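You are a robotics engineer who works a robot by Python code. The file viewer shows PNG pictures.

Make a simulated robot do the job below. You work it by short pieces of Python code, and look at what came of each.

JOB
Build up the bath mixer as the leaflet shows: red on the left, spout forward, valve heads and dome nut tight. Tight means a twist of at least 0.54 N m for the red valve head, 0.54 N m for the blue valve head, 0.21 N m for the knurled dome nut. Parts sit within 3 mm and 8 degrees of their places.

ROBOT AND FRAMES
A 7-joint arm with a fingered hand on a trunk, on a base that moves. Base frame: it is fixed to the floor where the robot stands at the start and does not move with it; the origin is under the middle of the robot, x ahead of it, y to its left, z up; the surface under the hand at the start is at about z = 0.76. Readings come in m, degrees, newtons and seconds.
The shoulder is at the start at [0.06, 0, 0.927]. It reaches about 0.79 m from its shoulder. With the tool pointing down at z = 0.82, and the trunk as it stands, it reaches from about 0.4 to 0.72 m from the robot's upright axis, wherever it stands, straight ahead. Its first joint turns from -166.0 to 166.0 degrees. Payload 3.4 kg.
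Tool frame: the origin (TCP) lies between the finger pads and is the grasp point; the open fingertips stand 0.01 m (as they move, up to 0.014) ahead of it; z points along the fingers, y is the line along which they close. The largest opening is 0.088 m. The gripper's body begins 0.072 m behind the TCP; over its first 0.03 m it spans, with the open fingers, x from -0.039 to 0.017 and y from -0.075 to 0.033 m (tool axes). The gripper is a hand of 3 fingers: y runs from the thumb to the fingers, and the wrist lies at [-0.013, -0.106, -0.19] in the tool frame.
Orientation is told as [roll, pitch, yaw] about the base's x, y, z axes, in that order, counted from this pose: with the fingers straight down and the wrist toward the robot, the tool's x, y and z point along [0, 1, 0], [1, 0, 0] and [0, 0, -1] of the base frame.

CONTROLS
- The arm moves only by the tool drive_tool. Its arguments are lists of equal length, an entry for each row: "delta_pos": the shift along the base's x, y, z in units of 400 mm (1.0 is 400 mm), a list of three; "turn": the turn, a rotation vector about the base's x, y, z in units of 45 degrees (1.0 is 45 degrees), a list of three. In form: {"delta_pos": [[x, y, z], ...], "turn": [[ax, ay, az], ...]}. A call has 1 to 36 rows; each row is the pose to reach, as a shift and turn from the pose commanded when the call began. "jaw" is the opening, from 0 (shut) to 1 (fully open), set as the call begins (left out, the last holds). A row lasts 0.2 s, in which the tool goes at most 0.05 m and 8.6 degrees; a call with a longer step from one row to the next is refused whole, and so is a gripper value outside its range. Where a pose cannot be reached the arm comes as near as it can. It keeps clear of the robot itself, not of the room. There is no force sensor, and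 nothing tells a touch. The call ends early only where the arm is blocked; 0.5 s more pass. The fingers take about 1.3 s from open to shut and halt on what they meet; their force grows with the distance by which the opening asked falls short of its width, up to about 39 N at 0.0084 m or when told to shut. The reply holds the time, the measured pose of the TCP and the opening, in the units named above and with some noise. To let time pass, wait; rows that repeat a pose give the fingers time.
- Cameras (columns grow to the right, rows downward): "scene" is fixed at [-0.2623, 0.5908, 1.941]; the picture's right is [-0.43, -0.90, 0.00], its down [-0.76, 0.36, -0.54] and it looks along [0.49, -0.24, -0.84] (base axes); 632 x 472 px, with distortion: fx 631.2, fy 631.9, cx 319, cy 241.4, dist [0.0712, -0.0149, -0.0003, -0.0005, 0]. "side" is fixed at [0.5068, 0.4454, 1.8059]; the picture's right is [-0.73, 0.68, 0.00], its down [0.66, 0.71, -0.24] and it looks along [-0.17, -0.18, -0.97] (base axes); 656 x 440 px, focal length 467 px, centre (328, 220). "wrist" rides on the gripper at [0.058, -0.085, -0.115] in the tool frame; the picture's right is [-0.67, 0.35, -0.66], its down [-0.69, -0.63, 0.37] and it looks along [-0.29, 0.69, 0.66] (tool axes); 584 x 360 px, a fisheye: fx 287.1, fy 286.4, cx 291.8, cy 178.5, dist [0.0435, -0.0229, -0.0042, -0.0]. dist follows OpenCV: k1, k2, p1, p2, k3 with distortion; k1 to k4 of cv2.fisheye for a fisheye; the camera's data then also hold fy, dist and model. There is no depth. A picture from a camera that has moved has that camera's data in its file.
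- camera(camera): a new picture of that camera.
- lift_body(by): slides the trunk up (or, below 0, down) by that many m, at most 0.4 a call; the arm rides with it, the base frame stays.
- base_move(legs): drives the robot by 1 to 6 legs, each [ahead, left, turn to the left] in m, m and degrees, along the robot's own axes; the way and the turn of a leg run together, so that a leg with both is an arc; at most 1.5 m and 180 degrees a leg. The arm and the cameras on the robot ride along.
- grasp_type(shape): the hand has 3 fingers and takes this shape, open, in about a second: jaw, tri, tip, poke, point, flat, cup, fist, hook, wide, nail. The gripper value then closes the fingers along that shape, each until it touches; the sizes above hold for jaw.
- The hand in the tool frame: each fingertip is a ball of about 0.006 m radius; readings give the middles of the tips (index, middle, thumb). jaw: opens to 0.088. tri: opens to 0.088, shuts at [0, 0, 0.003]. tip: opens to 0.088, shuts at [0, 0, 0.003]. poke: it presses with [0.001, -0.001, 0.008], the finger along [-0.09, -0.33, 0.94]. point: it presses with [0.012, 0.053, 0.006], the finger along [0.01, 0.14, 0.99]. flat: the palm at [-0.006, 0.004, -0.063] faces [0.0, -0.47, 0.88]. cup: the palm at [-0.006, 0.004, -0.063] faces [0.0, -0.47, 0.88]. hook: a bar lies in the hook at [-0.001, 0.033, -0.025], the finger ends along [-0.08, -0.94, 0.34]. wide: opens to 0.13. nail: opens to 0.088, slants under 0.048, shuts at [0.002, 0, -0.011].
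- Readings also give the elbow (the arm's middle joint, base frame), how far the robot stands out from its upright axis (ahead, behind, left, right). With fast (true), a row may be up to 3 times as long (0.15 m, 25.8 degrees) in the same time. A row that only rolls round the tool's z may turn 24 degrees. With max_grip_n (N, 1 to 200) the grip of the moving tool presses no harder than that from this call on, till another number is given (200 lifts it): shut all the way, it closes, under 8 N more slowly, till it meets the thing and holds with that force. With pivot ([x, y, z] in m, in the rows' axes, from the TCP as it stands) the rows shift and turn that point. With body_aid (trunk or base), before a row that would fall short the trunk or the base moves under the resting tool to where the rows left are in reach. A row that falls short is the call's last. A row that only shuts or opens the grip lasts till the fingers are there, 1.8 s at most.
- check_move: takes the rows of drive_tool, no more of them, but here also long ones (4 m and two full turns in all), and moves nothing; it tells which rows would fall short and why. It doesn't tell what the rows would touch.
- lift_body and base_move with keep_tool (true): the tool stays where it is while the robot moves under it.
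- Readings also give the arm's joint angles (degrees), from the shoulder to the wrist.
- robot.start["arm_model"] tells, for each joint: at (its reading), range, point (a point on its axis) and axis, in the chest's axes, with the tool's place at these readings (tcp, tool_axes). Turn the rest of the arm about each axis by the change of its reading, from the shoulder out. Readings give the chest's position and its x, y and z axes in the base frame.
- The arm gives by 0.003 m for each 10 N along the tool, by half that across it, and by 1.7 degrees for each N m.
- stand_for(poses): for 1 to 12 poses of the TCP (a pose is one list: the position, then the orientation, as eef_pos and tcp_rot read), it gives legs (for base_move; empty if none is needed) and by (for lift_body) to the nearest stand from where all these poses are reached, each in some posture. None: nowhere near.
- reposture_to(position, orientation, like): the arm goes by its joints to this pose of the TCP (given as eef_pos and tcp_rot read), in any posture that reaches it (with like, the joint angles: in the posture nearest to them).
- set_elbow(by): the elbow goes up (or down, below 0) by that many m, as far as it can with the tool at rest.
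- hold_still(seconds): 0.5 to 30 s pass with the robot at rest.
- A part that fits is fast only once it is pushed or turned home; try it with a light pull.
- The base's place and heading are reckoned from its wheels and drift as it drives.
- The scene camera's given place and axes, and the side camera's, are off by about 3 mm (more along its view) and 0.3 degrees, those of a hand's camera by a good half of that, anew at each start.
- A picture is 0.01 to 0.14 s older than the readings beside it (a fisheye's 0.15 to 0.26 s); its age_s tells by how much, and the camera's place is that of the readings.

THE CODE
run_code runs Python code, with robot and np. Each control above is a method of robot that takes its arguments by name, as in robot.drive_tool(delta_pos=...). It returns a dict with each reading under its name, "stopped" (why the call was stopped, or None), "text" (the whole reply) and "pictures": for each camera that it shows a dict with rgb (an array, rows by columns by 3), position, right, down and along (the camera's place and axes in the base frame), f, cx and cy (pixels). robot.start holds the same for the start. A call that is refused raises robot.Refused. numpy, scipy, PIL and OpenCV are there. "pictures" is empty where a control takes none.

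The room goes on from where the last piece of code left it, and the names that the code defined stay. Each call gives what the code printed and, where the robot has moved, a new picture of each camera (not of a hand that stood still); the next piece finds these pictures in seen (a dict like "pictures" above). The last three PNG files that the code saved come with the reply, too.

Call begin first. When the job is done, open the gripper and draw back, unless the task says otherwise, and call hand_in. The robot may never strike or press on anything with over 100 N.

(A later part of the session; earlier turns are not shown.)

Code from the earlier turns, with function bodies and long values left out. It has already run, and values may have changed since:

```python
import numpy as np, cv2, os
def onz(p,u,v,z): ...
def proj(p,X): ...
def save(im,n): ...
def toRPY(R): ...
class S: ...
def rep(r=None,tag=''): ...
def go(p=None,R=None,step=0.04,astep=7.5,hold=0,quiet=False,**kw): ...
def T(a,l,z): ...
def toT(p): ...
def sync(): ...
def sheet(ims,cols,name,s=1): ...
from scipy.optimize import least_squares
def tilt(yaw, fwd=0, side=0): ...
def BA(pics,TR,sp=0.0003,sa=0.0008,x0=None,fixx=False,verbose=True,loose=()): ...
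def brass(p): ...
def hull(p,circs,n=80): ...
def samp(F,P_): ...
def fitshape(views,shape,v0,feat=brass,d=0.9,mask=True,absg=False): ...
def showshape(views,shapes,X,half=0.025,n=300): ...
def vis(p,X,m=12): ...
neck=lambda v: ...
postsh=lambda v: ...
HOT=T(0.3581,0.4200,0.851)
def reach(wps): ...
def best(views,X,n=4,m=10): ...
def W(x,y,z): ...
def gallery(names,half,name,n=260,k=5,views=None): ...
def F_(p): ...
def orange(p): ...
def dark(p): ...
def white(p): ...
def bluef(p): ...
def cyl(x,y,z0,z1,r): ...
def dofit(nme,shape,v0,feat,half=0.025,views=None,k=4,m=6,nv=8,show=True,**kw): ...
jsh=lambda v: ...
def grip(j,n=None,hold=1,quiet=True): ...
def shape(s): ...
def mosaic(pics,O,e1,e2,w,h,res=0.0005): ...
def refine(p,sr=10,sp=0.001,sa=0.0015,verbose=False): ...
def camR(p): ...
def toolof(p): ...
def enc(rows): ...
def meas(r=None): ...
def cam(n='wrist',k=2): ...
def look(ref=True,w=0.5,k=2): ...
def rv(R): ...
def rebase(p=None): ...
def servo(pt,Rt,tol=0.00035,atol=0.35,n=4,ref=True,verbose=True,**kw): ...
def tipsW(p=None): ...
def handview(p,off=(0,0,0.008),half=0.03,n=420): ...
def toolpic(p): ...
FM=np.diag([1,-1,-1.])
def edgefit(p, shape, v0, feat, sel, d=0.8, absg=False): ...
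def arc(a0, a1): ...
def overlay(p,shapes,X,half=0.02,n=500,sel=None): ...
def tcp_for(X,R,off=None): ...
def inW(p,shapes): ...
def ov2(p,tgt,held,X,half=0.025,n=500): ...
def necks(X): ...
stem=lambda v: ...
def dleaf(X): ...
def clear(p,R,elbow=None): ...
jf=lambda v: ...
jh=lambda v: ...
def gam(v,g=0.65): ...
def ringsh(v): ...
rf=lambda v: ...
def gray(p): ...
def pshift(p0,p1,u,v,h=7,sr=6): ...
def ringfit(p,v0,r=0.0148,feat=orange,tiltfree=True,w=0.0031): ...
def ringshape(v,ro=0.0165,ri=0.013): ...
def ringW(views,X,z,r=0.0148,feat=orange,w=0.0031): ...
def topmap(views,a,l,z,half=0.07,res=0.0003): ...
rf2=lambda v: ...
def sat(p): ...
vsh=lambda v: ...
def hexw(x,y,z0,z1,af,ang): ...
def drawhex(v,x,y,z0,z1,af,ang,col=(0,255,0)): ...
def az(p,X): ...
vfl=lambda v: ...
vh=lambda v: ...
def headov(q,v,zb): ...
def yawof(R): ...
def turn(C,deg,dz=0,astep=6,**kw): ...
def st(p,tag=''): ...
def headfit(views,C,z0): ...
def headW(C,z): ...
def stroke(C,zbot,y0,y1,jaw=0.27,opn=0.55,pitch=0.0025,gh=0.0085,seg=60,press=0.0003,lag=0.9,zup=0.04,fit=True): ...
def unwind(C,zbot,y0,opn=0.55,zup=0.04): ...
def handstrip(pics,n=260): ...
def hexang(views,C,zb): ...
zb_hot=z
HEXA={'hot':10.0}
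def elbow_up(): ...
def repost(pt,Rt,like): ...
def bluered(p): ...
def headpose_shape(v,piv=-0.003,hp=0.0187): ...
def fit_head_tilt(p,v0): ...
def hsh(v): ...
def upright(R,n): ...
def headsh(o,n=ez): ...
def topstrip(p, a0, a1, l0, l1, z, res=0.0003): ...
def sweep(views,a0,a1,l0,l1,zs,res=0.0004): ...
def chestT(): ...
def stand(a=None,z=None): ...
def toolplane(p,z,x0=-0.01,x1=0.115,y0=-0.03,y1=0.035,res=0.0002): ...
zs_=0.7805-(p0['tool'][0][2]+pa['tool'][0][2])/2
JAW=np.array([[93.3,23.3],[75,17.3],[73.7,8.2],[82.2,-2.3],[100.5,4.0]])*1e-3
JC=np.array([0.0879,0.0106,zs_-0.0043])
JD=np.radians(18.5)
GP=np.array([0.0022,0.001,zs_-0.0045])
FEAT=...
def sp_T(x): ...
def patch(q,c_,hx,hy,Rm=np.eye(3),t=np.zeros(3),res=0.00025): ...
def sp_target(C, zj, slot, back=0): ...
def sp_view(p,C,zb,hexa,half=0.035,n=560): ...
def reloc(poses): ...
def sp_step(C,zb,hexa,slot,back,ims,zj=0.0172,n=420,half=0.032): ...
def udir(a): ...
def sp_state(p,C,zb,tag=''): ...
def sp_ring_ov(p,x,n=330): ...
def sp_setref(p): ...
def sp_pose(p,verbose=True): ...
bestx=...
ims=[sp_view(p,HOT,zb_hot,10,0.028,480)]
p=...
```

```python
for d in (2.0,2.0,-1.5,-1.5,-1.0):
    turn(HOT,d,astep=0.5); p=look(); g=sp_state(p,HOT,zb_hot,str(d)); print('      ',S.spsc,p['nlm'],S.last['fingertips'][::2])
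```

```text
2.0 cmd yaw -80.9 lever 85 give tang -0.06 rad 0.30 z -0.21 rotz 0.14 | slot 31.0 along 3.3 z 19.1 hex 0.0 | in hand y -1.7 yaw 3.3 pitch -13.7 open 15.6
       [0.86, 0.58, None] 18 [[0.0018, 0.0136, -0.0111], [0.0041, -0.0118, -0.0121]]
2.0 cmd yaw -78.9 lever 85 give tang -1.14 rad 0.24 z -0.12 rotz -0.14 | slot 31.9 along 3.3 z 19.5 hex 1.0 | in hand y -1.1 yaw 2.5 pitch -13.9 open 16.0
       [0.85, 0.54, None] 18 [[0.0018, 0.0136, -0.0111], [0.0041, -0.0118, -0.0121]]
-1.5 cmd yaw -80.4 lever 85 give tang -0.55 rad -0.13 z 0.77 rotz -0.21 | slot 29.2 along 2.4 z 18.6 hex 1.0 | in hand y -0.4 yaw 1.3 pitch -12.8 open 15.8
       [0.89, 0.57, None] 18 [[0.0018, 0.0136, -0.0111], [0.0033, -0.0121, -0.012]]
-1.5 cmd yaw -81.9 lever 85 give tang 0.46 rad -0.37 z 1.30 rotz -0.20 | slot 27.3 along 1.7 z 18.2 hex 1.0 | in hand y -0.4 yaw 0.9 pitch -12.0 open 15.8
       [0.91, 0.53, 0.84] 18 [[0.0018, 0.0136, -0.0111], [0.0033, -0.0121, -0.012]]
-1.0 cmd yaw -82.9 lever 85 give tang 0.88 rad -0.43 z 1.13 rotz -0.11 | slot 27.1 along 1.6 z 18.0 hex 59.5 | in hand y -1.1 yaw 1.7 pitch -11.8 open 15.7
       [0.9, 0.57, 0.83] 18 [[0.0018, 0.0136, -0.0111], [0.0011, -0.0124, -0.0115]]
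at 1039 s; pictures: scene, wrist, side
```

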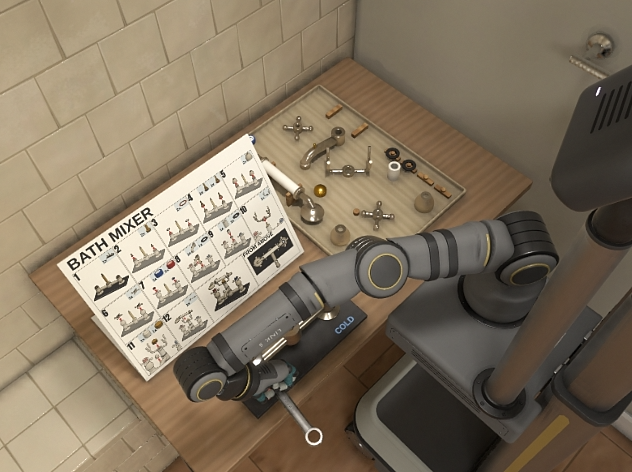

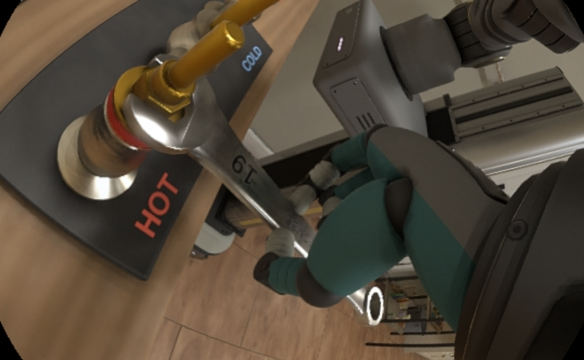

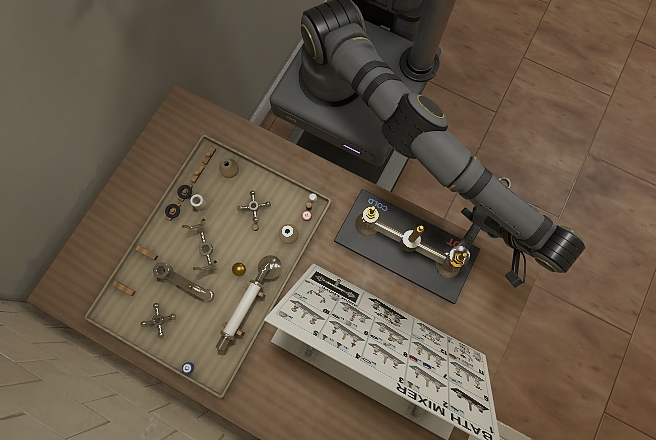

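```python
HEXA['hot']=0.5
turn(HOT,3.6,astep=1); p=look(); sp_state(p,HOT,zb_hot,'free')
for k,d in enumerate((0.004,0.005,0.008,0.017)):
    go(S.p-d*udir(30.5),step=0.002 if k<3 else 0.005,quiet=True); p=look(); sp_state(p,HOT,zb_hot,'out'); print('     ',S.spsc,(S.spx[:3]*1000).round(1))
    r_=(p['tool'][0]-S.p)@udir(30.5)
    if r_>0.002: print('binds'); break
sheet([sp_view(p,HOT,zb_hot,0.5,0.05,480)],1,'a.png')
```

```text
free cmd yaw -79.3 lever 86 give tang -0.67 rad 0.38 z -0.08 rotz 0.08 | slot 30.2 along 0.8 z 16.1 hex 0.5 | in hand y -1.3 yaw 0.9 pitch -11.2 open 15.9
out cmd yaw -79.3 lever 88 give tang -0.04 rad -1.10 z -0.05 rotz 0.09 | slot 29.9 along -2.2 z 14.8 hex 1.0 | in hand y -1.1 yaw 0.6 pitch -10.3 open 15.4
      [0.87, 0.44, None] [ 0.6 -1.1 -0. ]
out cmd yaw -79.3 lever 95 give tang 0.02 rad -0.13 z -0.50 rotz 0.08 | slot 29.7 along -8.6 z 13.7 hex 0.5 | in hand y -1.1 yaw 0.4 pitch -9.9 open 15.5
      [0.87, 0.49, None] [ 0.3 -1.1 -0. ]
out cmd yaw -79.3 lever 103 give tang -0.20 rad 0.81 z 0.13 rotz 0.13 | slot 29.4 along -17.2 z 14.6 hex 0.0 | in hand y 0.4 yaw 0.1 pitch -10.2 open 14.9
      [0.9, 0.42, 0.83] [ 0.1  0.4 -0.3]
out cmd yaw -79.3 lever 120 give tang -0.66 rad 0.67 z -0.13 rotz 0.16 | slot 28.6 along -34.2 z 13.8 hex 58.5 | in hand y 0.2 yaw -0.7 pitch -9.9 open 14.9
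      [0.89, 0.47, 0.85] [ 0.3  0.2 -0.3]
 jaw along -34.2 across 1.6 z 13.8 slot 28.6
at 1047 s; pictures: scene, wrist, side, a.png
```

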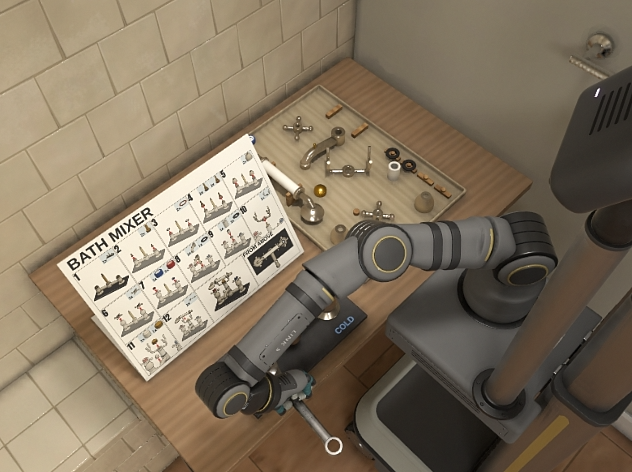

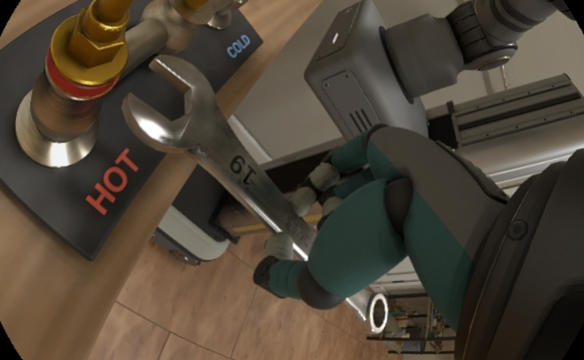

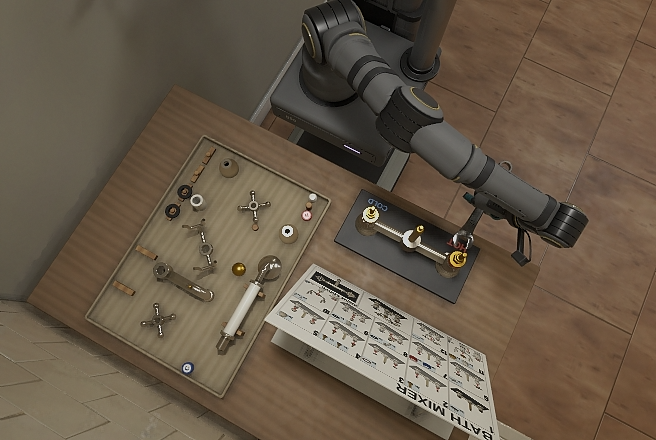

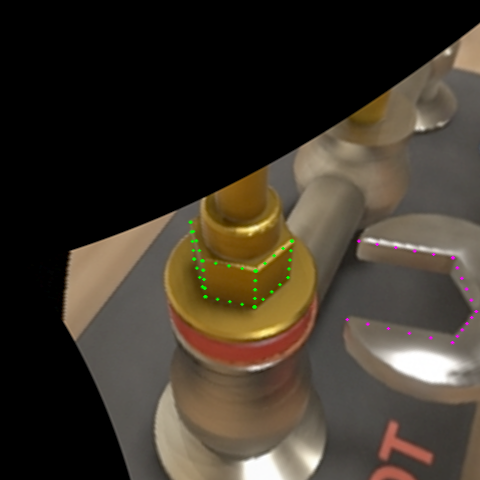

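```python
print(toT(S.p), toRPY(S.R), S.G if hasattr(S,'G') else None, S.g if hasattr(S,'g') else None)
print(S.last['text'])
```

```text
crop (p, box, s, name)
ray (p, u, v)
onz (p, u, v, z)
proj (p, X)
tri (obs)
b (u, v)
c (u, v)
ortho (p, c, half, z, res=0.001, ang=0, grid=None)
save (im, n)
RPY (r, p, y)
toRPY (R)
Rz (a)
Rax (ax, a)
rows_to (wps, step=0.04, astep=7.5, p0=None, R0_=None)
enc (rows)
meas (r=None)
err (r=None)
rep (r=None, tag='')
run_rows (rows, quiet=False, **kw)
chk (wps)
T (a, l, z)
toT (p)
cam (n='wrist', k=2)
planeview (p, O, e1, e2, w, h, res)
fk (q, chest=array([0.    , 0.    , 0.9269]), CR=array([[1., 0., 0.],
       [0., 1., 0.],
       [0., 0., 1.]]), full=False)
ik (p, R, q, chest=array([0.    , 0.    , 0.9269]), CR=array([[1., 0., 0.],
       [0., 1., 0.],
       [0., 0., 1.]]), it=60)
yawrange (p, chest=array([0.    , 0.    , 0.9269]), CR=array([[1., 0., 0.],
       [0., 1., 0.],
       [0., 0., 1.]]), tilt=0)
wait (s=0.5)
sync ()
sheet (ims, cols, name, s=1)
vcam (p, X, half=0.03, n=360, up=array([0., 0., 1.]))
circ (c, r, n=60, ax=array([0., 0., 1.]))
draw (v, pts, col=(0, 255, 0), dots=False)
least_squares (fun, x0, jac='2-point', bounds=(-inf, inf), method='trf', ftol=1e-08, xtol=1e-08, gtol=1e-08, x_scale=None, loss='linear', f_scale=1.0, diff_step=None, tr_solver=None, tr_options=None, jac_sparsity=None, max_nfev=None, verbose=0, args=(), kwargs=None, callback=None, workers=None)
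rect (p, O, e1, e2, w, h, res)
subpk (r)
tracks (pics, O, e1, e2, w, h, res=0.0005, ph=24, sr=14, stepp=40, thr=0.8, cents=None)
corr (p, x, dx=None)
BA (pics, TR, sp=0.0003, sa=0.0008, x0=None, fixx=False, verbose=True, loose=())
tilt (yaw, fwd=0, side=0)
map_coordinates (input, coordinates, output=None, order=3, mode='constant', cval=0.0, prefilter=True)
minimize (fun, x0, args=(), method=None, jac=None, hess=None, hessp=None, bounds=None, constraints=(), tol=None, callback=None, options=None)
brass (p)
hull (p, circs, n=80)
samp (F, P_)
fitshape (views, shape, v0, feat=<function brass at 0x7f4ded5cf740>, d=0.9, mask=True, absg=False)
showshape (views, shapes, X, half=0.025, n=300)
vis (p, X, m=12)
neck (v)
postsh (v)
reach (wps)
best (views, X, n=4, m=10)
W (x, y, z)
gallery (names, half, name, n=260, k=5, views=None)
F_ (p)
orange (p)
dark (p)
white (p)
bluef (p)
cyl (x, y, z0, z1, r)
dofit (nme, shape, v0, feat, half=0.025, views=None, k=4, m=6, nv=8, show=True, **kw)
jsh (v)
grip (j, n=None, hold=1, quiet=True)
shape (s)
mosaic (pics, O, e1, e2, w, h, res=0.0005)
st (p, tag='')
refine (p, sr=10, sp=0.001, sa=0.0015, verbose=False)
camR (p)
toolof (p)
look (ref=True, w=0.5, k=2)
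rv (R)
rebase (p=None)
servo (pt, Rt, tol=0.00035, atol=0.35, n=4, ref=True, verbose=True, **kw)
tipsW (p=None)
jf (v)
handview (p, off=(0, 0, 0.008), half=0.03, n=420)
toolpic (p)
edgefit (p, shape, v0, feat, sel, d=0.8, absg=False)
arc (a0, a1)
overlay (p, shapes, X, half=0.02, n=500, sel=None)
jh (v)
tcp_for (X, R, off=None)
inW (p, shapes)
ov2 (p, tgt, held, X, half=0.025, n=500)
necks (X)
stem (v)
reloc (poses)
dleaf (X)
clear (p, R, elbow=None)
gam (v, g=0.65)
ringsh (v)
rf (v)
gray (p)
pshift (p0, p1, u, v, h=7, sr=6)
ringfit (p, v0, r=0.0148, feat=<function orange at 0x7f4ded47cea0>, tiltfree=True, w=0.0031)
ringshape (v, ro=0.0165, ri=0.013)
ringW (views, X, z, r=0.0148, feat=<function orange at 0x7f4ded47cea0>, w=0.0031)
topmap (views, a, l, z, half=0.07, res=0.0003)
rf2 (v)
sat (p)
vsh (v)
hexw (x, y, z0, z1, af, ang)
drawhex (v, x, y, z0, z1, af, ang, col=(0, 255, 0))
az (p, X)
vfl (v)
vh (v)
headov (q, v, zb)
headsh (o, n=array([0., 0., 1.]))
yawof (R)
turn (C, deg, dz=0, astep=6, **kw)
headfit (views, C, z0)
headW (C, z)
stroke (C, zbot, y0, y1, jaw=0.27, opn=0.55, pitch=0.0025, gh=0.0085, seg=60, press=0.0003, lag=0.9, zup=0.04, fit=True)
unwind (C, zbot, y0, opn=0.55, zup=0.04)
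handstrip (pics, n=260)
hexang (views, C, zb)
elbow_up ()
vfl2 (v)
satb (p)
repost (pt, Rt, like)
bluered (p)
headpose_shape (v, piv=-0.003, hp=0.0187)
fit_head_tilt (p, v0)
hsh (v)
upright (R, n)
topstrip (p, a0, a1, l0, l1, z, res=0.0003)
sweep (views, a0, a1, l0, l1, zs, res=0.0004)
chestT ()
stand (a=None, z=None)
toolplane (p, z, x0=-0.01, x1=0.115, y0=-0.03, y1=0.035, res=0.0002)
sp_T (x)
patch (q, c_, hx, hy, Rm=array([[1., 0., 0.],
       [0., 1., 0.],
       [0., 0., 1.]]), t=array([0., 0., 0.]), res=0.00025)
sp_pose (p, verbose=True)
sp_target (C, zj, slot, back=0)
sp_view (p, C, zb, hexa, half=0.035, n=560)
sp_step (C, zb, hexa, slot, back, ims, zj=0.0172, n=420, half=0.032)
udir (a)
sp_state (p, C, zb, tag='')
sp_ring_ov (p, x, n=330)
sp_setref (p)
[0.2352 0.4177 0.8566] [-11.9705   0.1415 -79.3038] [[ 1.      0.0027  0.    ]
 [-0.0027  1.      0.    ]
 [ 0.      0.      1.    ]] [-0.0007 -0.0006 -0.0003]
time_s: 1046.7
eef_pos: [0.0866, 0.4703, 0.8577]
tcp_rot: [-11.8, 0.0, -78.9]
opening: 0.0149
shape: nail
fingertips: [[0.0015, 0.0132, -0.0123], [-0.0066, -0.002, -0.0485], [0.0024, -0.0131, -0.011]]
joint angles: [-51.0, 68.3, 49.7, 54.5, 148.2, -109.3, 5.4]
elbow: [0.1712, 0.2821, 1.1083]
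trunk travel left (down, up): [-0.506, 0.084]
robot x, y, heading: [0.0557, 0.0202, 19.1]
stands out: [0.291, 0.275, 0.569, 0.281]
chest position: [0.0544, 0.0205, 1.0338]
chest axes: [[0.9465, 0.3227, 0.0004], [-0.3227, 0.9465, -0.0016], [-0.0009, 0.0014, 1.0]]
at 1047 s; pictures: none, as the robot has not moved
```

```python
go(S.p+[0,0,0.12],step=0.02)
p=look(False); sp_pose(p)
wps=[(T(0.28,0.38,0.99),tilt(-60)),(T(0.36,0.27,1.0),tilt(-40)),(T(0.45,0.10,1.0),tilt(-40)),(T(0.55,-0.05,0.98),tilt(-55)),(T(0.62,-0.15,0.92),tilt(-71.3))]
for w in wps: print(clear(*w))
print(reach(wps))
```

```text
t 1048.1 pos [0.0877, 0.4698, 0.9291] rot [-11.8, 0.0, -78.9] open 0.0136 err mm [ -0.6  -2.  -47.8] deg [-0.1 -0.2  0.2] q [-57.6, 57.5, 34.8, 50.6, 162.5, -115.4, -0.4] 
time_s: 1048.1
eef_pos: [0.0877, 0.4698, 0.9291]
tcp_rot: [-11.8, 0.0, -78.9]
opening: 0.0136
shape: nail
fingertips: [[0.0016, 0.0126, -0.0113], [-0.0072, -0.0029, -0.0442], [0.0011, -0.0142, -0.011]]
joint angles: [-57.6, 57.5, 34.8, 50.6, 162.5, -115.4, -0.4]
elbow: [0.149, 0.2707, 1.1499]
out of reach, approached as far as the arm can: row 4 (row 4: joint 5, 6 at its end (1 is at the shoulder); short by 0.009 m and 0.0 degrees)
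joints allow a turn about the tool's z of: [0.0, -190.0]
trunk travel left (down, up): [-0.506, 0.084]
robot x, y, heading: [0.0557, 0.0202, 19.1]
stands out: [0.291, 0.275, 0.571, 0.281]
chest position: [0.0544, 0.0205, 1.0342]
chest axes: [[0.9465, 0.3227, 0.0005], [-0.3227, 0.9465, -0.0016], [-0.001, 0.0014, 1.0]]
Traceback (most recent call last):
  File "code109", line 1, in <module>
    go(S.p+[0,0,0.12],step=0.02)
    ~~^^^^^^^^^^^^^^^^^^^^^^^^^^
  File "code4", line 41, in go
    return run_rows(rows,quiet,**kw)
  File "code8", line 8, in run_rows
    rep(r); print(r['text']); S.p,S.R=meas(r); raise Stop(str(r['stopped']))
                                               ^^^^^^^^^^^^^^^^^^^^^^^^^^^^^
Stop: None
at 1048 s; pictures: scene, wrist, side
```

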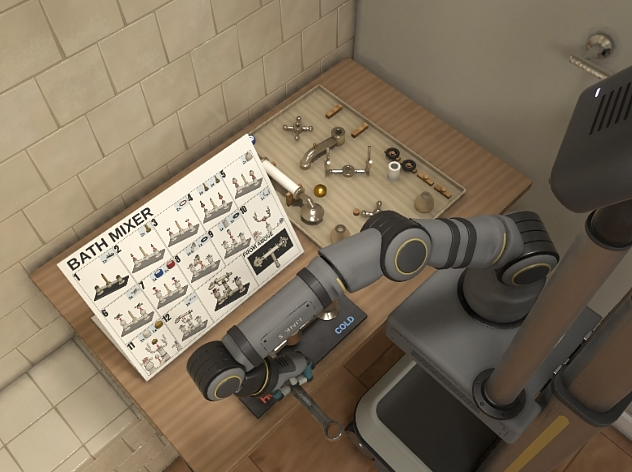

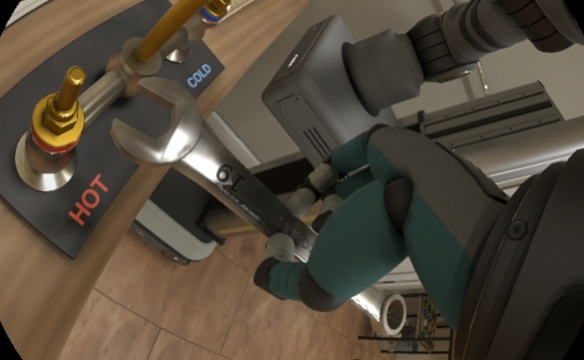

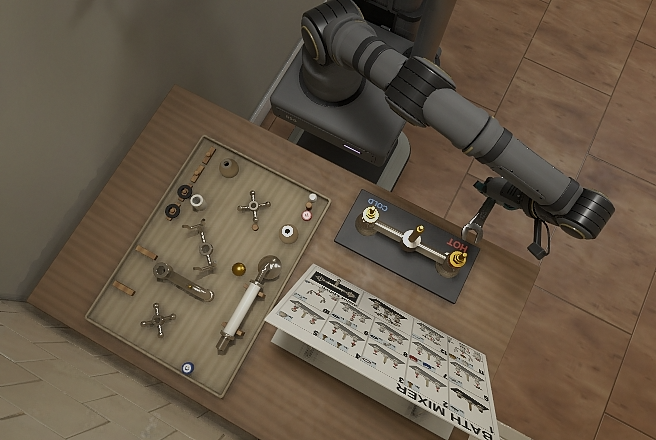

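```python
print(toT(S.p),toRPY(S.R))
p=look(False); sp_pose(p)
wps=[(T(0.235,0.42,0.935),tilt(-55,0,-6)),(T(0.25,0.40,0.98),tilt(-35)),(T(0.36,0.27,1.0),tilt(0)),(T(0.45,0.10,1.0),tilt(-20)),(T(0.55,-0.05,0.98),tilt(-45)),(T(0.62,-0.15,0.92),tilt(-71.3))]
for w in wps: print(clear(*w))
print(reach(wps))
```

```text
[0.234  0.4159 0.9288] [-11.8      0.     -79.0571]
 spanner t [ 1.3  0.8 -0.7] roll,pitch,yaw [ -0.1 -10.3  -1. ] jaw [87.9  9.8 21.4] [None, 0.56, None]
{'cam': np.float64(0.302), 'wrist': np.float64(0.371), 'body': np.float64(0.327), 'fore': np.float64(0.381), 'tips': np.float64(0.292)}
{'cam': np.float64(0.354), 'wrist': np.float64(0.424), 'body': np.float64(0.354), 'fore': np.float64(0.424), 'tips': np.float64(0.285)}
{'cam': np.float64(0.318), 'wrist': np.float64(0.365), 'body': np.float64(0.276), 'fore': np.float64(0.375), 'tips': np.float64(0.181)}
{'cam': np.float64(0.213), 'wrist': np.float64(0.275), 'body': np.float64(0.197), 'fore': np.float64(0.285), 'tips': np.float64(0.141)}
{'cam': np.float64(0.12), 'wrist': np.float64(0.184), 'body': np.float64(0.17), 'fore': np.float64(0.194), 'tips': np.float64(0.163)}
{'cam': np.float64(0.191), 'wrist': np.float64(0.16), 'body': np.float64(0.214), 'fore': np.float64(0.17), 'tips': np.float64(0.232)}
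(True, 'every row is in reach\nfingertips at the last pose, as now bent (base frame): [[0.64, 0.048, 0.93], [0.627, 0.059, 0.963], [0.631, 0.072, 0.93]]')
at 1049 s; pictures: scene, wrist, side
```

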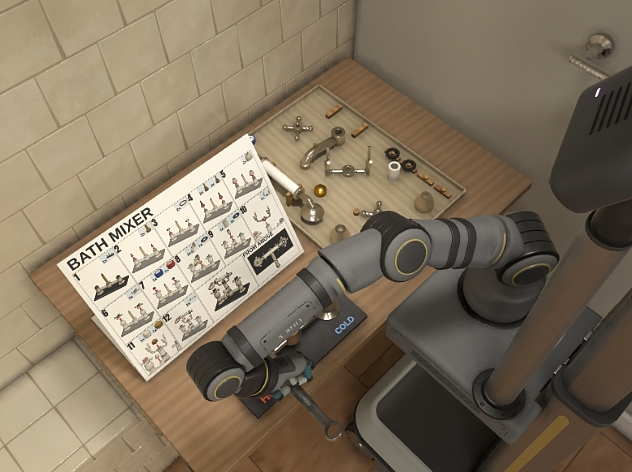

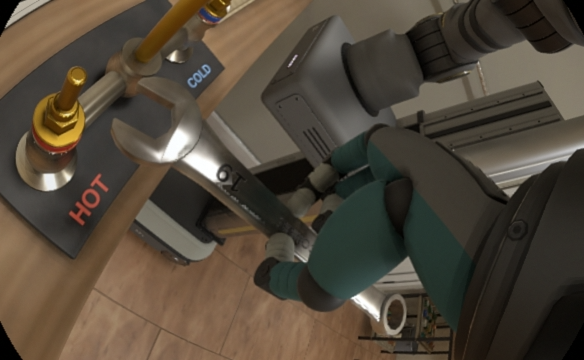

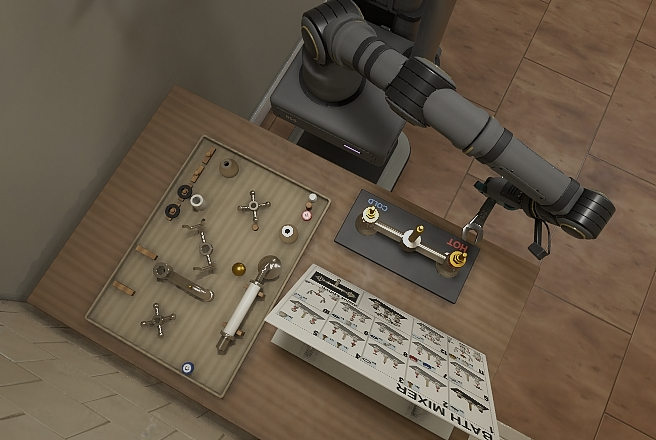

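```python
for w in wps[:3]:
    go(*w,step=0.02,astep=5)
p=look(); sp_pose(p); print(p['nlm'],S.last['elbow'])
for w in wps[3:5]:
    go(*w,step=0.02,astep=5)
p=look(False); sp_pose(p)
```

```text
t 1050.0 pos [0.0859, 0.4746, 0.9342] rot [-6.0, 0.2, -54.8] open 0.0136 err mm [-1.5  0.6 -1.1] deg [0.2 0.1 0. ] q [-66.2, 52.6, 27.4, 55.1, 151.9, -113.3, -19.9] 
 t 1051.5 pos [0.1061, 0.4597, 0.9792] rot [-0.2, 0.2, -35.0] open 0.0138 err mm [-1.9 -0.2 -1.1] deg [-0.   0.3 -0.2] q [-63.0, 36.9, 30.2, 73.5, 142.1, -105.5, -33.0] 
 t 1053.8 pos [0.2514, 0.3723, 0.999] rot [-0.3, 0.3, 0.0] open 0.0107 err mm [-2.7 -0.1 -1.3] deg [-0.3  0.3 -0.2] q [-36.5, -1.5, 27.8, 117.1, 140.3, -65.6, -79.6] 
 spanner t [ 1.3  0.8 -0.7] roll,pitch,yaw [ -0.1 -10.3  -1. ] jaw [87.9  9.8 21.4] [0.13, 0.5, 0.34]
113 [0.1128, 0.0678, 1.296]
 t 1056.8 pos [0.3931, 0.2398, 0.9986] rot [-0.1, 0.1, -19.8] open 0.0105 err mm [-1.1 -0.8 -1.7] deg [-0.1  0.1  0. ] q [-21.9, -9.3, 10.0, 125.1, 140.0, -57.5, -89.3] 
 t 1059.4 pos [0.5356, 0.1298, 0.9798] rot [-0.2, 0.5, -44.7] open 0.0099 err mm [-1.8 -1.2 -0.5] deg [0.2 0.5 0.1] q [-8.3, 11.2, -2.8, 106.0, 138.7, -56.2, -89.3] 
 spanner t [ 1.3  0.8 -0.7] roll,pitch,yaw [ -0.1 -10.3  -1. ] jaw [87.9  9.8 21.4] [None, None, 0.13]
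at 1060 s; pictures: scene, wrist, side
```

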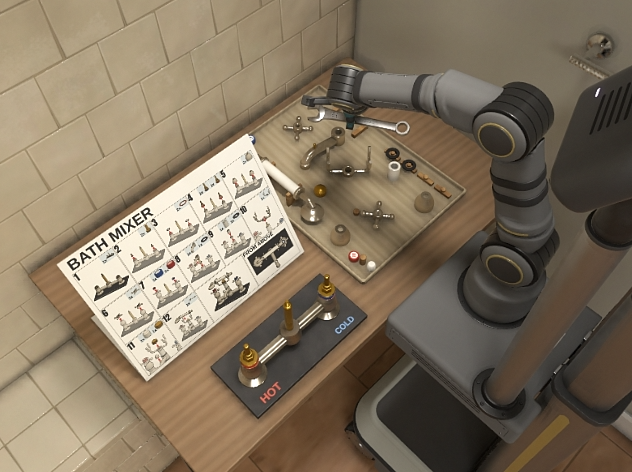

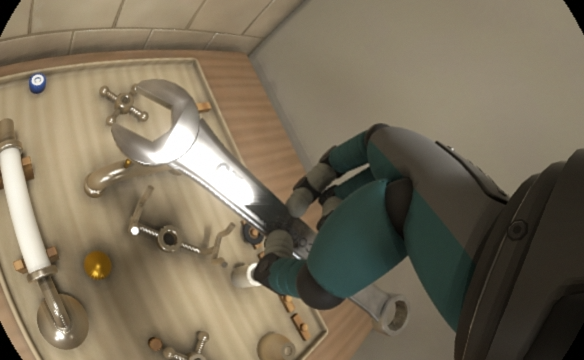

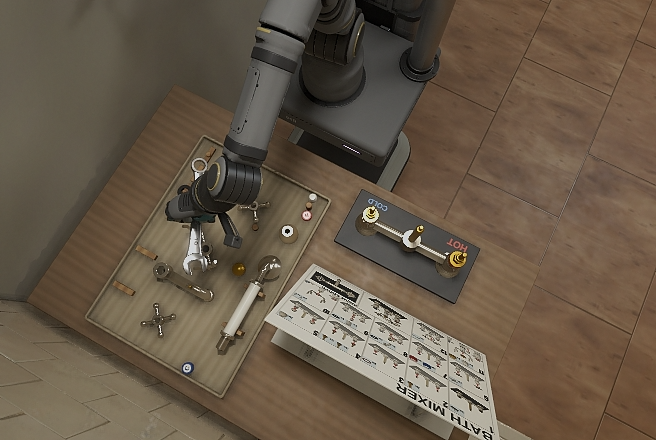

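```python
print(S.last['fingertips'],S.last['opening'])
p=S.pic
q=dict(p); q['rgb']=p['rgb'].copy(); Rm,t=sp_T(S.spx); qq=toolpic(q)
J=(np.c_[JAW,np.full(5,zs_)]@Rm.T+t)
im=cv2.resize(p['rgb'],None,fx=2.5,fy=2.5,interpolation=cv2.INTER_CUBIC); im=(255*(im/255.)**0.7).astype(np.uint8)
for u in proj(qq,J): cv2.circle(im,(int(u[0]*2.5+0.75),int(u[1]*2.5+0.75)),3,(255,0,255),-1)
for f_ in S.last['fingertips']:
    u=proj(qq,FM@np.array(f_))[0]; cv2.circle(im,(int(u[0]*2.5),int(u[1]*2.5)),4,(0,255,0),-1)
save(im,'a.png')
print(GP,JC,zs_,JD,FEAT)
sc=cam('scene'); sd=cam('side')
sheet([cv2.resize(sc['rgb'][50:170,280:440],None,fx=5,fy=5,interpolation=cv2.INTER_CUBIC),cv2.resize(sd['rgb'][150:290,140:280],None,fx=4.28,fy=4.28,interpolation=cv2.INTER_CUBIC)],2,'b.png')
```

```text
[[0.0024, 0.0122, -0.0109], [-0.0069, -0.0023, -0.049], [0.0018, -0.0117, -0.0111]] 0.0099
[0.0022 0.001  0.0067] [0.0879 0.0106 0.0069] 0.011175916899209937 0.32288591161895097 [(array([0.039 , 0.0023, 0.0097]), 0.009, 0.0065), (array([-0.002 ,  0.    ,  0.0097]), 0.009, 0.004), (array([-0.108 , -0.0115,  0.0112]), 0.013, 0.013)]
at 1060 s; pictures: a.png, b.png
```

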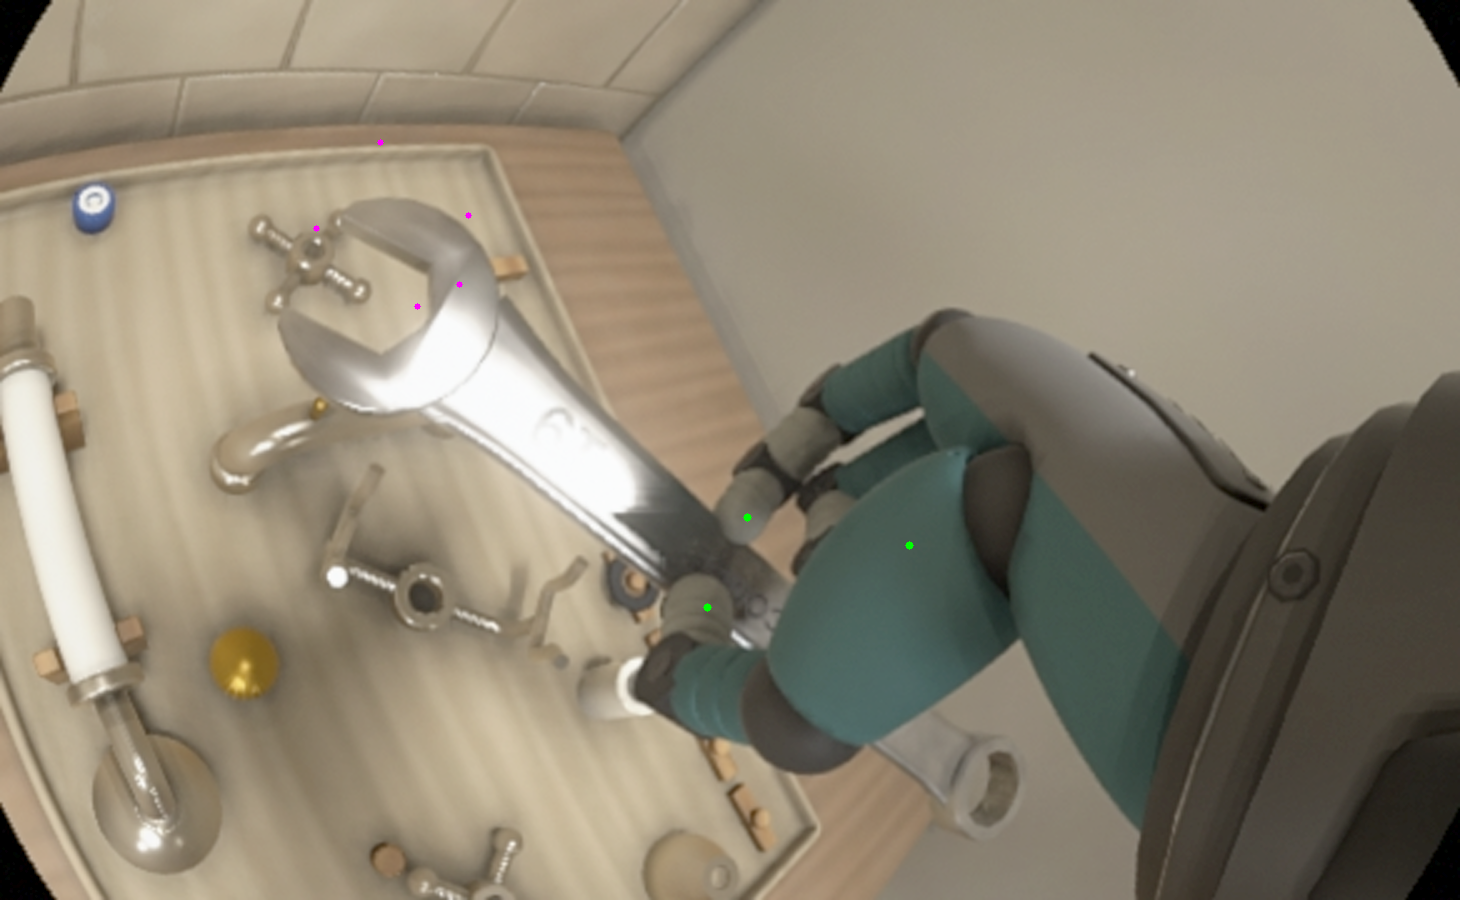

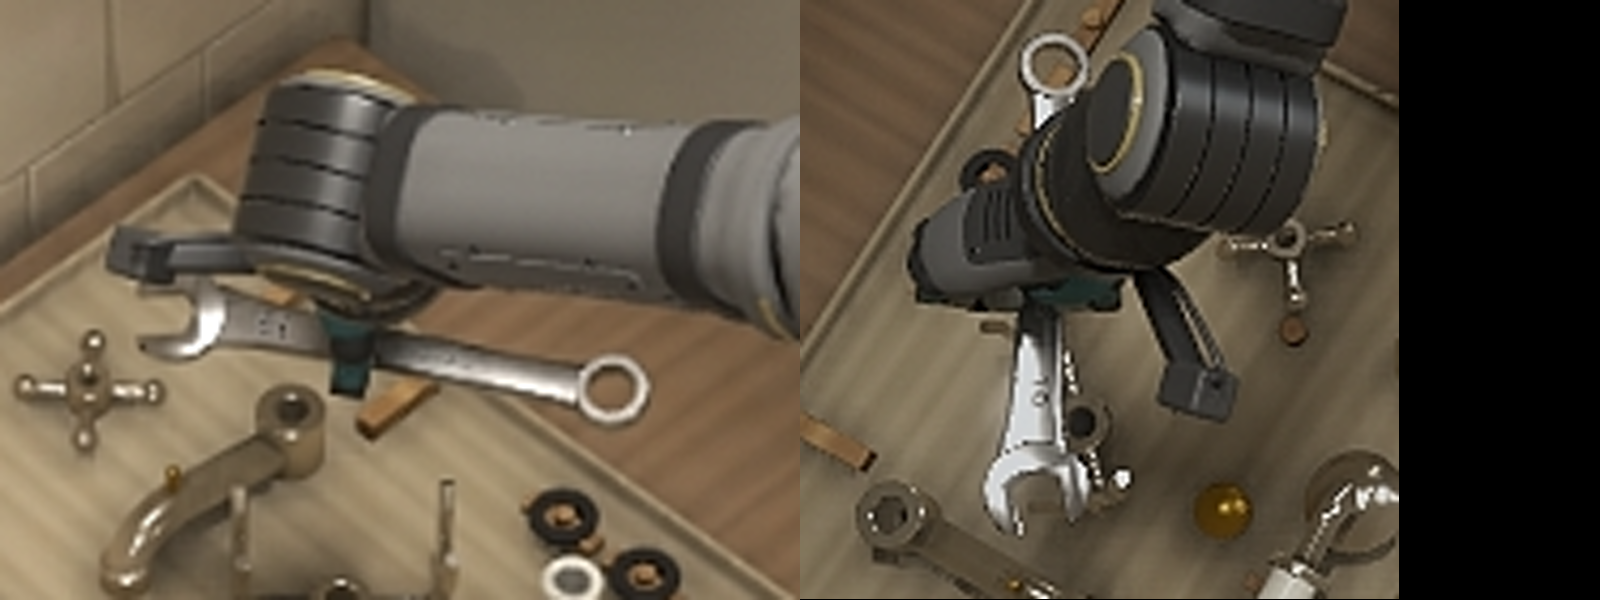

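```python
p=S.pic; qq=toolpic(p); tp,tR=p['tool']
obs=np.array([(335,213),(432,264),(425,333),(383,356),(283,310)])/2.5-0.3
ringo=np.array([987,787])/2.5-0.3
Jm=np.c_[JAW,np.full(5,zs_)]; print(Jm*1000)
RC=FEAT[2][0]
def f(x):
    Rm,t=sp_T(x); w=lambda X:tp+tR@FM@(Rm@X+t)
    return np.r_[((proj(qq,Jm@Rm.T+t)-obs)/1.5).ravel(),(proj(qq,Rm@RC+t)[0]-ringo)/1.0,x[0]/0.003,x[1]/0.002,x[2]/0.003,x[3]/0.4,
      (proj(sc,w(RC))[0]-[280+613/5-0.4,50+388/5-0.4])/2.5,(proj(sd,w(RC))[0]-[140+254/4.28-0.4,150+64/4.28-0.4])/2.5]
s=least_squares(f,S.spx,x_scale=1e-3); x=s.x; print((x[:3]*1000).round(1),np.degrees(x[3:]).round(1)); print(s.fun.round(1))
Rm,t=sp_T(x); print('jaw',(Rm@JC+t)*1000,'ring',(Rm@RC+t)*1000)
sheet(sp_ring_ov(p,x,450),2,'a.png'); SPX=x
print(reach([(T(0.655,-0.189,0.84),tilt(-71.3))]))
```

```text
[[ 93.3     23.3     11.1759]
 [ 75.      17.3     11.1759]
 [ 73.7      8.2     11.1759]
 [ 82.2     -2.3     11.1759]
 [100.5      4.      11.1759]]
[ 1.9  2.5 -3.4] [105.2  11.1  -5. ]
[ 6.1  0.9 -2.4  8.8 -3.7  1.1 -6.3 -1.2  4.3 -8.8  1.9 -1.6  0.6  1.3 -1.1  4.6  1.1  0.8 -0.2 -1.3]
jaw [90.0522  8.3129 -1.4139] ring [-106.3049   -7.1961    7.9187]
(True, 'every row is in reach\nfingertips at the last pose, as now bent (base frame): [[0.687, 0.022, 0.85], [0.673, 0.032, 0.888], [0.678, 0.045, 0.85]]')
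at 1060 s; pictures: scene, wrist, side, a.png
```

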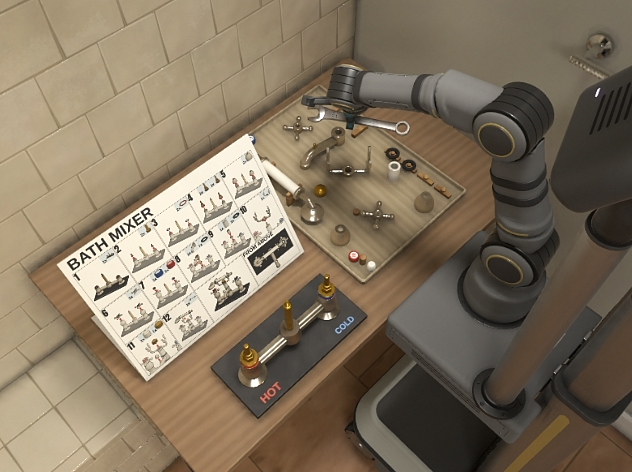

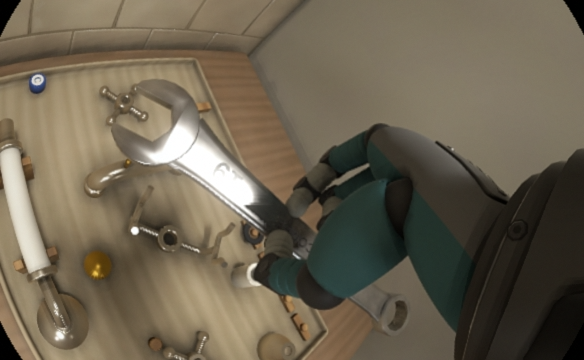

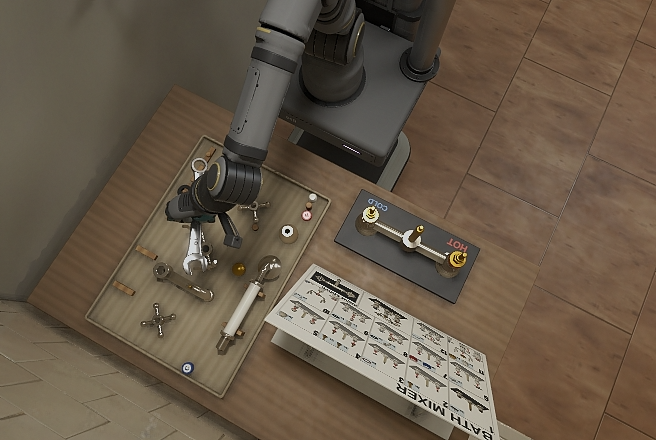

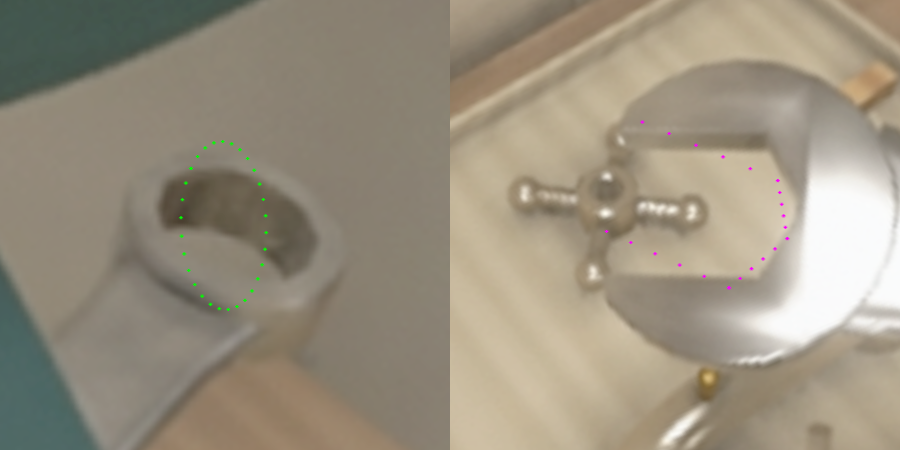

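```python
obs=np.array([(335,213),(432,264),(428,305),(383,356),(283,310)])[::-1]/2.5-0.3
def f(x):
    Rm,t=sp_T(x); w=lambda X:tp+tR@FM@(Rm@X+t)
    return np.r_[((proj(qq,Jm@Rm.T+t)-obs)/np.array([2,1,4,1,2])[:,None]).ravel(),(proj(qq,Rm@RC+t)[0]-ringo)/1.0,x[0]/0.003,x[1]/0.002,x[2]/0.003,x[3]/0.4,
      (proj(sc,w(RC))[0]-[280+613/5-0.4,50+388/5-0.4])/2.5,(proj(sd,w(RC))[0]-[140+254/4.28-0.4,150+64/4.28-0.4])/2.5]
s=least_squares(f,S.spx,x_scale=1e-3); x=s.x; print((x[:3]*1000).round(1),np.degrees(x[3:]).round(1)); print(s.fun.round(1))
Rm,t=sp_T(x); print('jaw',(Rm@JC+t)*1000,'ring',(Rm@RC+t)*1000)
sheet(sp_ring_ov(p,x,450),2,'a.png'); SPX=x
```

```text
[-0.1  0.8 -4.3] [-9.1 -1.7 -1.3]
[ 0.2 -1.9 -0.8  0.6 -0.5  2.6 -0.1 -0.1  1.4 -0.6  0.3 -0.5 -0.   0.4 -1.4 -0.4  1.5  1.2 -0.1 -1.6]
jaw [87.9608  9.5962  3.689 ] ring [-108.4694   -7.6115    5.3577]
at 1060 s; pictures: a.png
```

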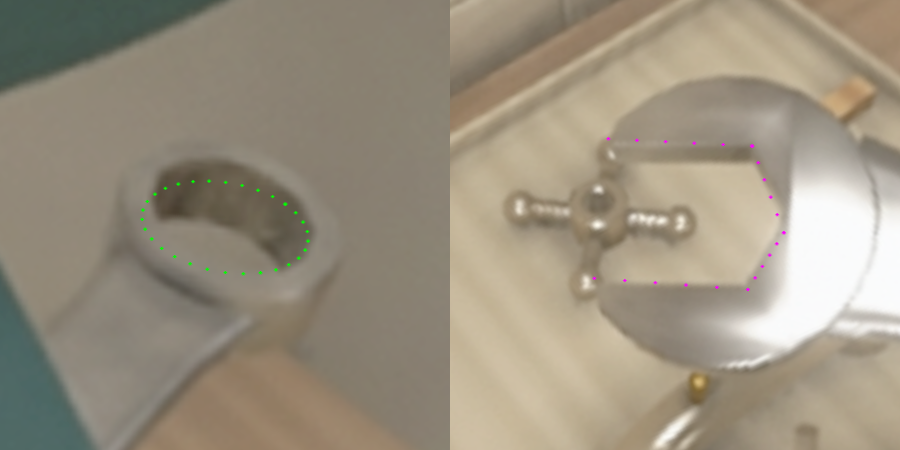

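```python
S.spx=SPX.copy()
print([toT(onz(sd,u,v,0.773)).round(3) for u,v in [(147,252),(125,288)]])
for a_ in (0.66,0.68,0.70,0.712):
    for sdv in (0,):
        print(a_,reach([(T(0.62,-0.18,0.86),tilt(-71.3)),(T(a_,-0.189,0.772),tilt(-71.3,0,sdv))]))
```

```text
[array([ 0.652, -0.185,  0.773]), array([ 0.742, -0.183,  0.773])]
0.66 (True, 'every row is in reach\nfingertips at the last pose, as now bent (base frame): [[0.692, 0.024, 0.782], [0.678, 0.034, 0.82], [0.683, 0.046, 0.782]]')
0.68 (True, 'every row is in reach\nfingertips at the last pose, as now bent (base frame): [[0.711, 0.031, 0.782], [0.697, 0.04, 0.82], [0.702, 0.053, 0.782]]')
0.7 (False, 'would fall short: row 2 (row 2: the arm is stretched; short by 0.004 m and 0.0 degrees; the last pose is in reach with the trunk moved by -0.05 m; with body_aid the robot looks for a place from which the rows are in reach)\nfingertips at the last pose, as now bent (base frame): [[0.73, 0.037, 0.782], [0.716, 0.047, 0.82], [0.721, 0.059, 0.782]]')
0.712 (False, 'would fall short: row 2 (row 2: the arm is stretched; short by 0.019 m and 0.0 degrees; no clear posture reaches the last pose from here; it does with the base 0.1 m ahead and 0.0 to the left; it does with the tool turned by [10.0, -28.0, 0.0] degrees about the base axes; with body_aid the robot looks for a place from which the rows are in reach)\nfingertips at the last pose, as now bent (base frame): [[0.741, 0.041, 0.782], [0.727, 0.051, 0.82], [0.732, 0.063, 0.782]]')
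at 1060 s; pictures: scene, wrist, side
```

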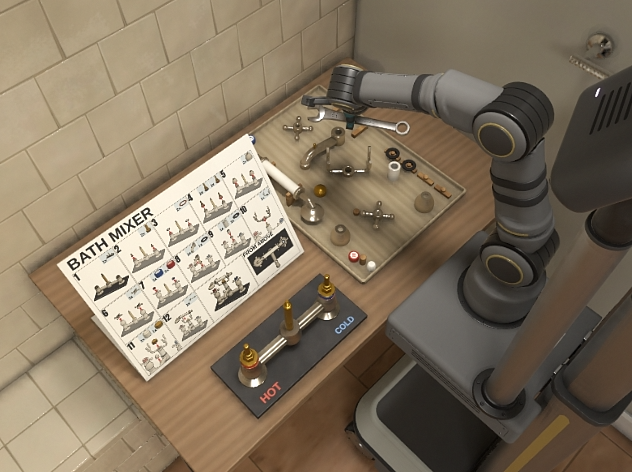

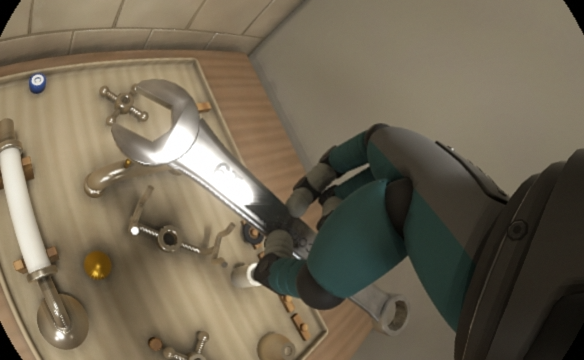

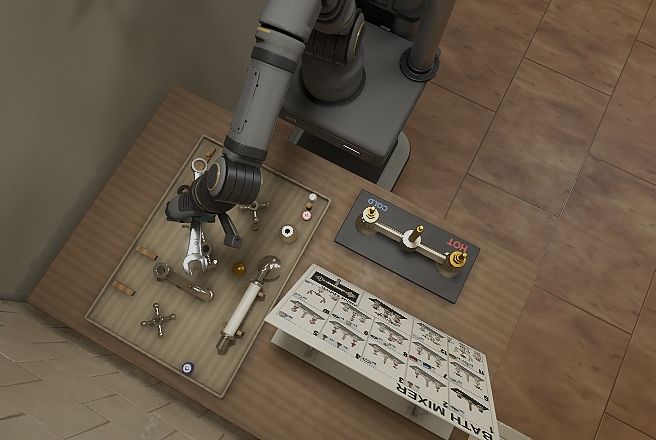

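```python
Rsp=tilt(-71.3+1.3)
go(T(0.66,-0.187,0.885),Rsp,step=0.03,astep=6)
S.last=robot.lift_body(by=-0.055); sync(); rep()
go(T(0.70,-0.187,0.80),Rsp,step=0.02)
p=look(False); print(toT(p['tool'][0]),S.last['opening'],S.last['fingertips'])
```

```text
t 1061.9 pos [0.6845, 0.036, 0.8842] rot [-0.2, 0.5, -70.0] open 0.0094 err mm [-1.2 -0.9 -1.1] deg [ 0.4  0.4 -0.2] q [6.6, 54.5, -4.8, 56.9, 144.6, -66.2, -86.5] 
 t 1063.2 pos [0.6838, 0.0358, 0.8286] rot [-0.1, 0.5, -69.9] open 0.0093 err mm [0. 0. 0.] deg [0. 0. 0.] q [7.9, 54.3, -2.3, 57.3, 142.4, -66.1, -85.4] 
 t 1065.0 pos [0.7242, 0.0498, 0.7987] rot [-0.1, -0.1, -69.9] open 0.0093 err mm [ 0.6 -0.1 -1.6] deg [-0.1  0.1 -0.1] q [8.0, 78.7, -0.4, 18.8, 142.9, -78.5, -93.0] 
[ 0.7009 -0.1865  0.7994] 0.0093 [[0.0028, 0.0118, -0.01], [-0.0069, -0.0023, -0.049], [0.0018, -0.0117, -0.0111]]
at 1066 s; pictures: scene, wrist, side
```

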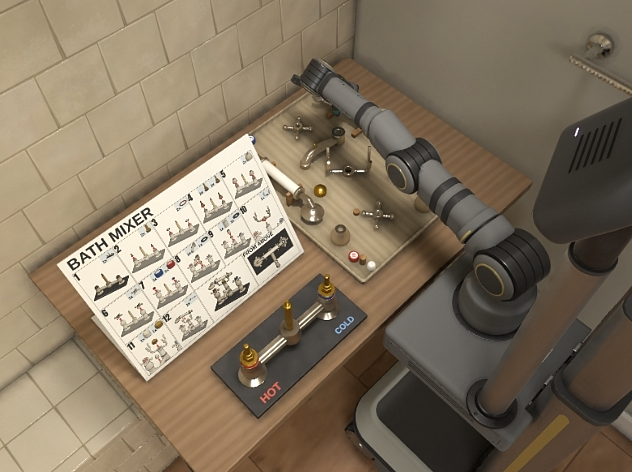

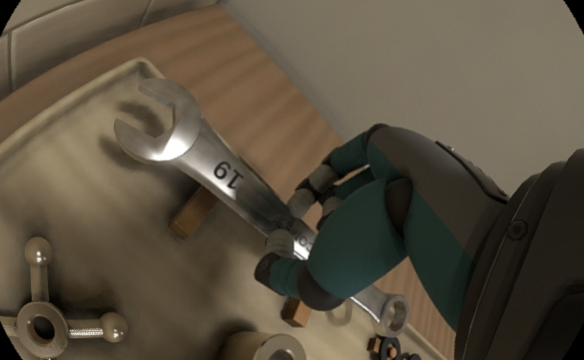

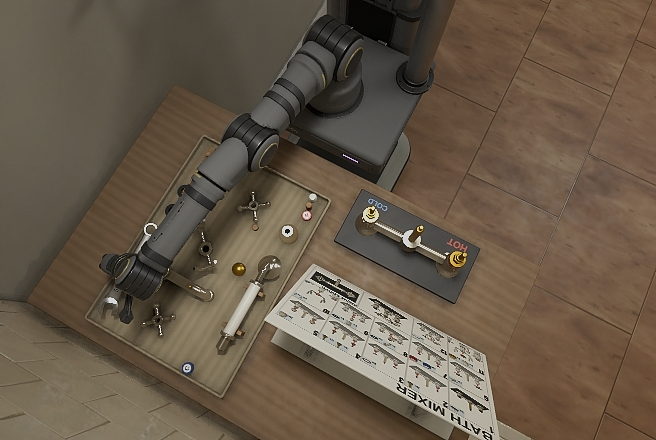

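```python
tg=T(0.701,-0.187,0.7735)
print(reach([(tg,Rsp)]))
go(tg,Rsp,step=0.008,hold=1)
p=look(False); print(toT(p['tool'][0]),S.last['opening']); pa=p
grip(0.30,hold=2); p=look(False); print(S.last['opening']); pb=p
sheet([gam(dict(rgb=pa['rgb'].copy())),gam(dict(rgb=pb['rgb'].copy()))],2,'a.png',1.3)
```

```text
(True, 'every row is in reach\nfingertips at the last pose, as now bent (base frame): [[0.731, 0.04, 0.783], [0.717, 0.05, 0.822], [0.722, 0.062, 0.784]]')
 t 1066.9 pos [0.7253, 0.0504, 0.7744] rot [0.1, -0.2, -69.9] open 0.0097 err mm [0.8 0.2 0.6] deg [-0.2 -0.2 -0.1] q [8.3, 82.4, 1.8, 17.6, 140.4, -76.6, -91.1] 
[ 0.7003 -0.186   0.7759] 0.0092
0.0272
at 1069 s; pictures: scene, wrist, side, a.png
```

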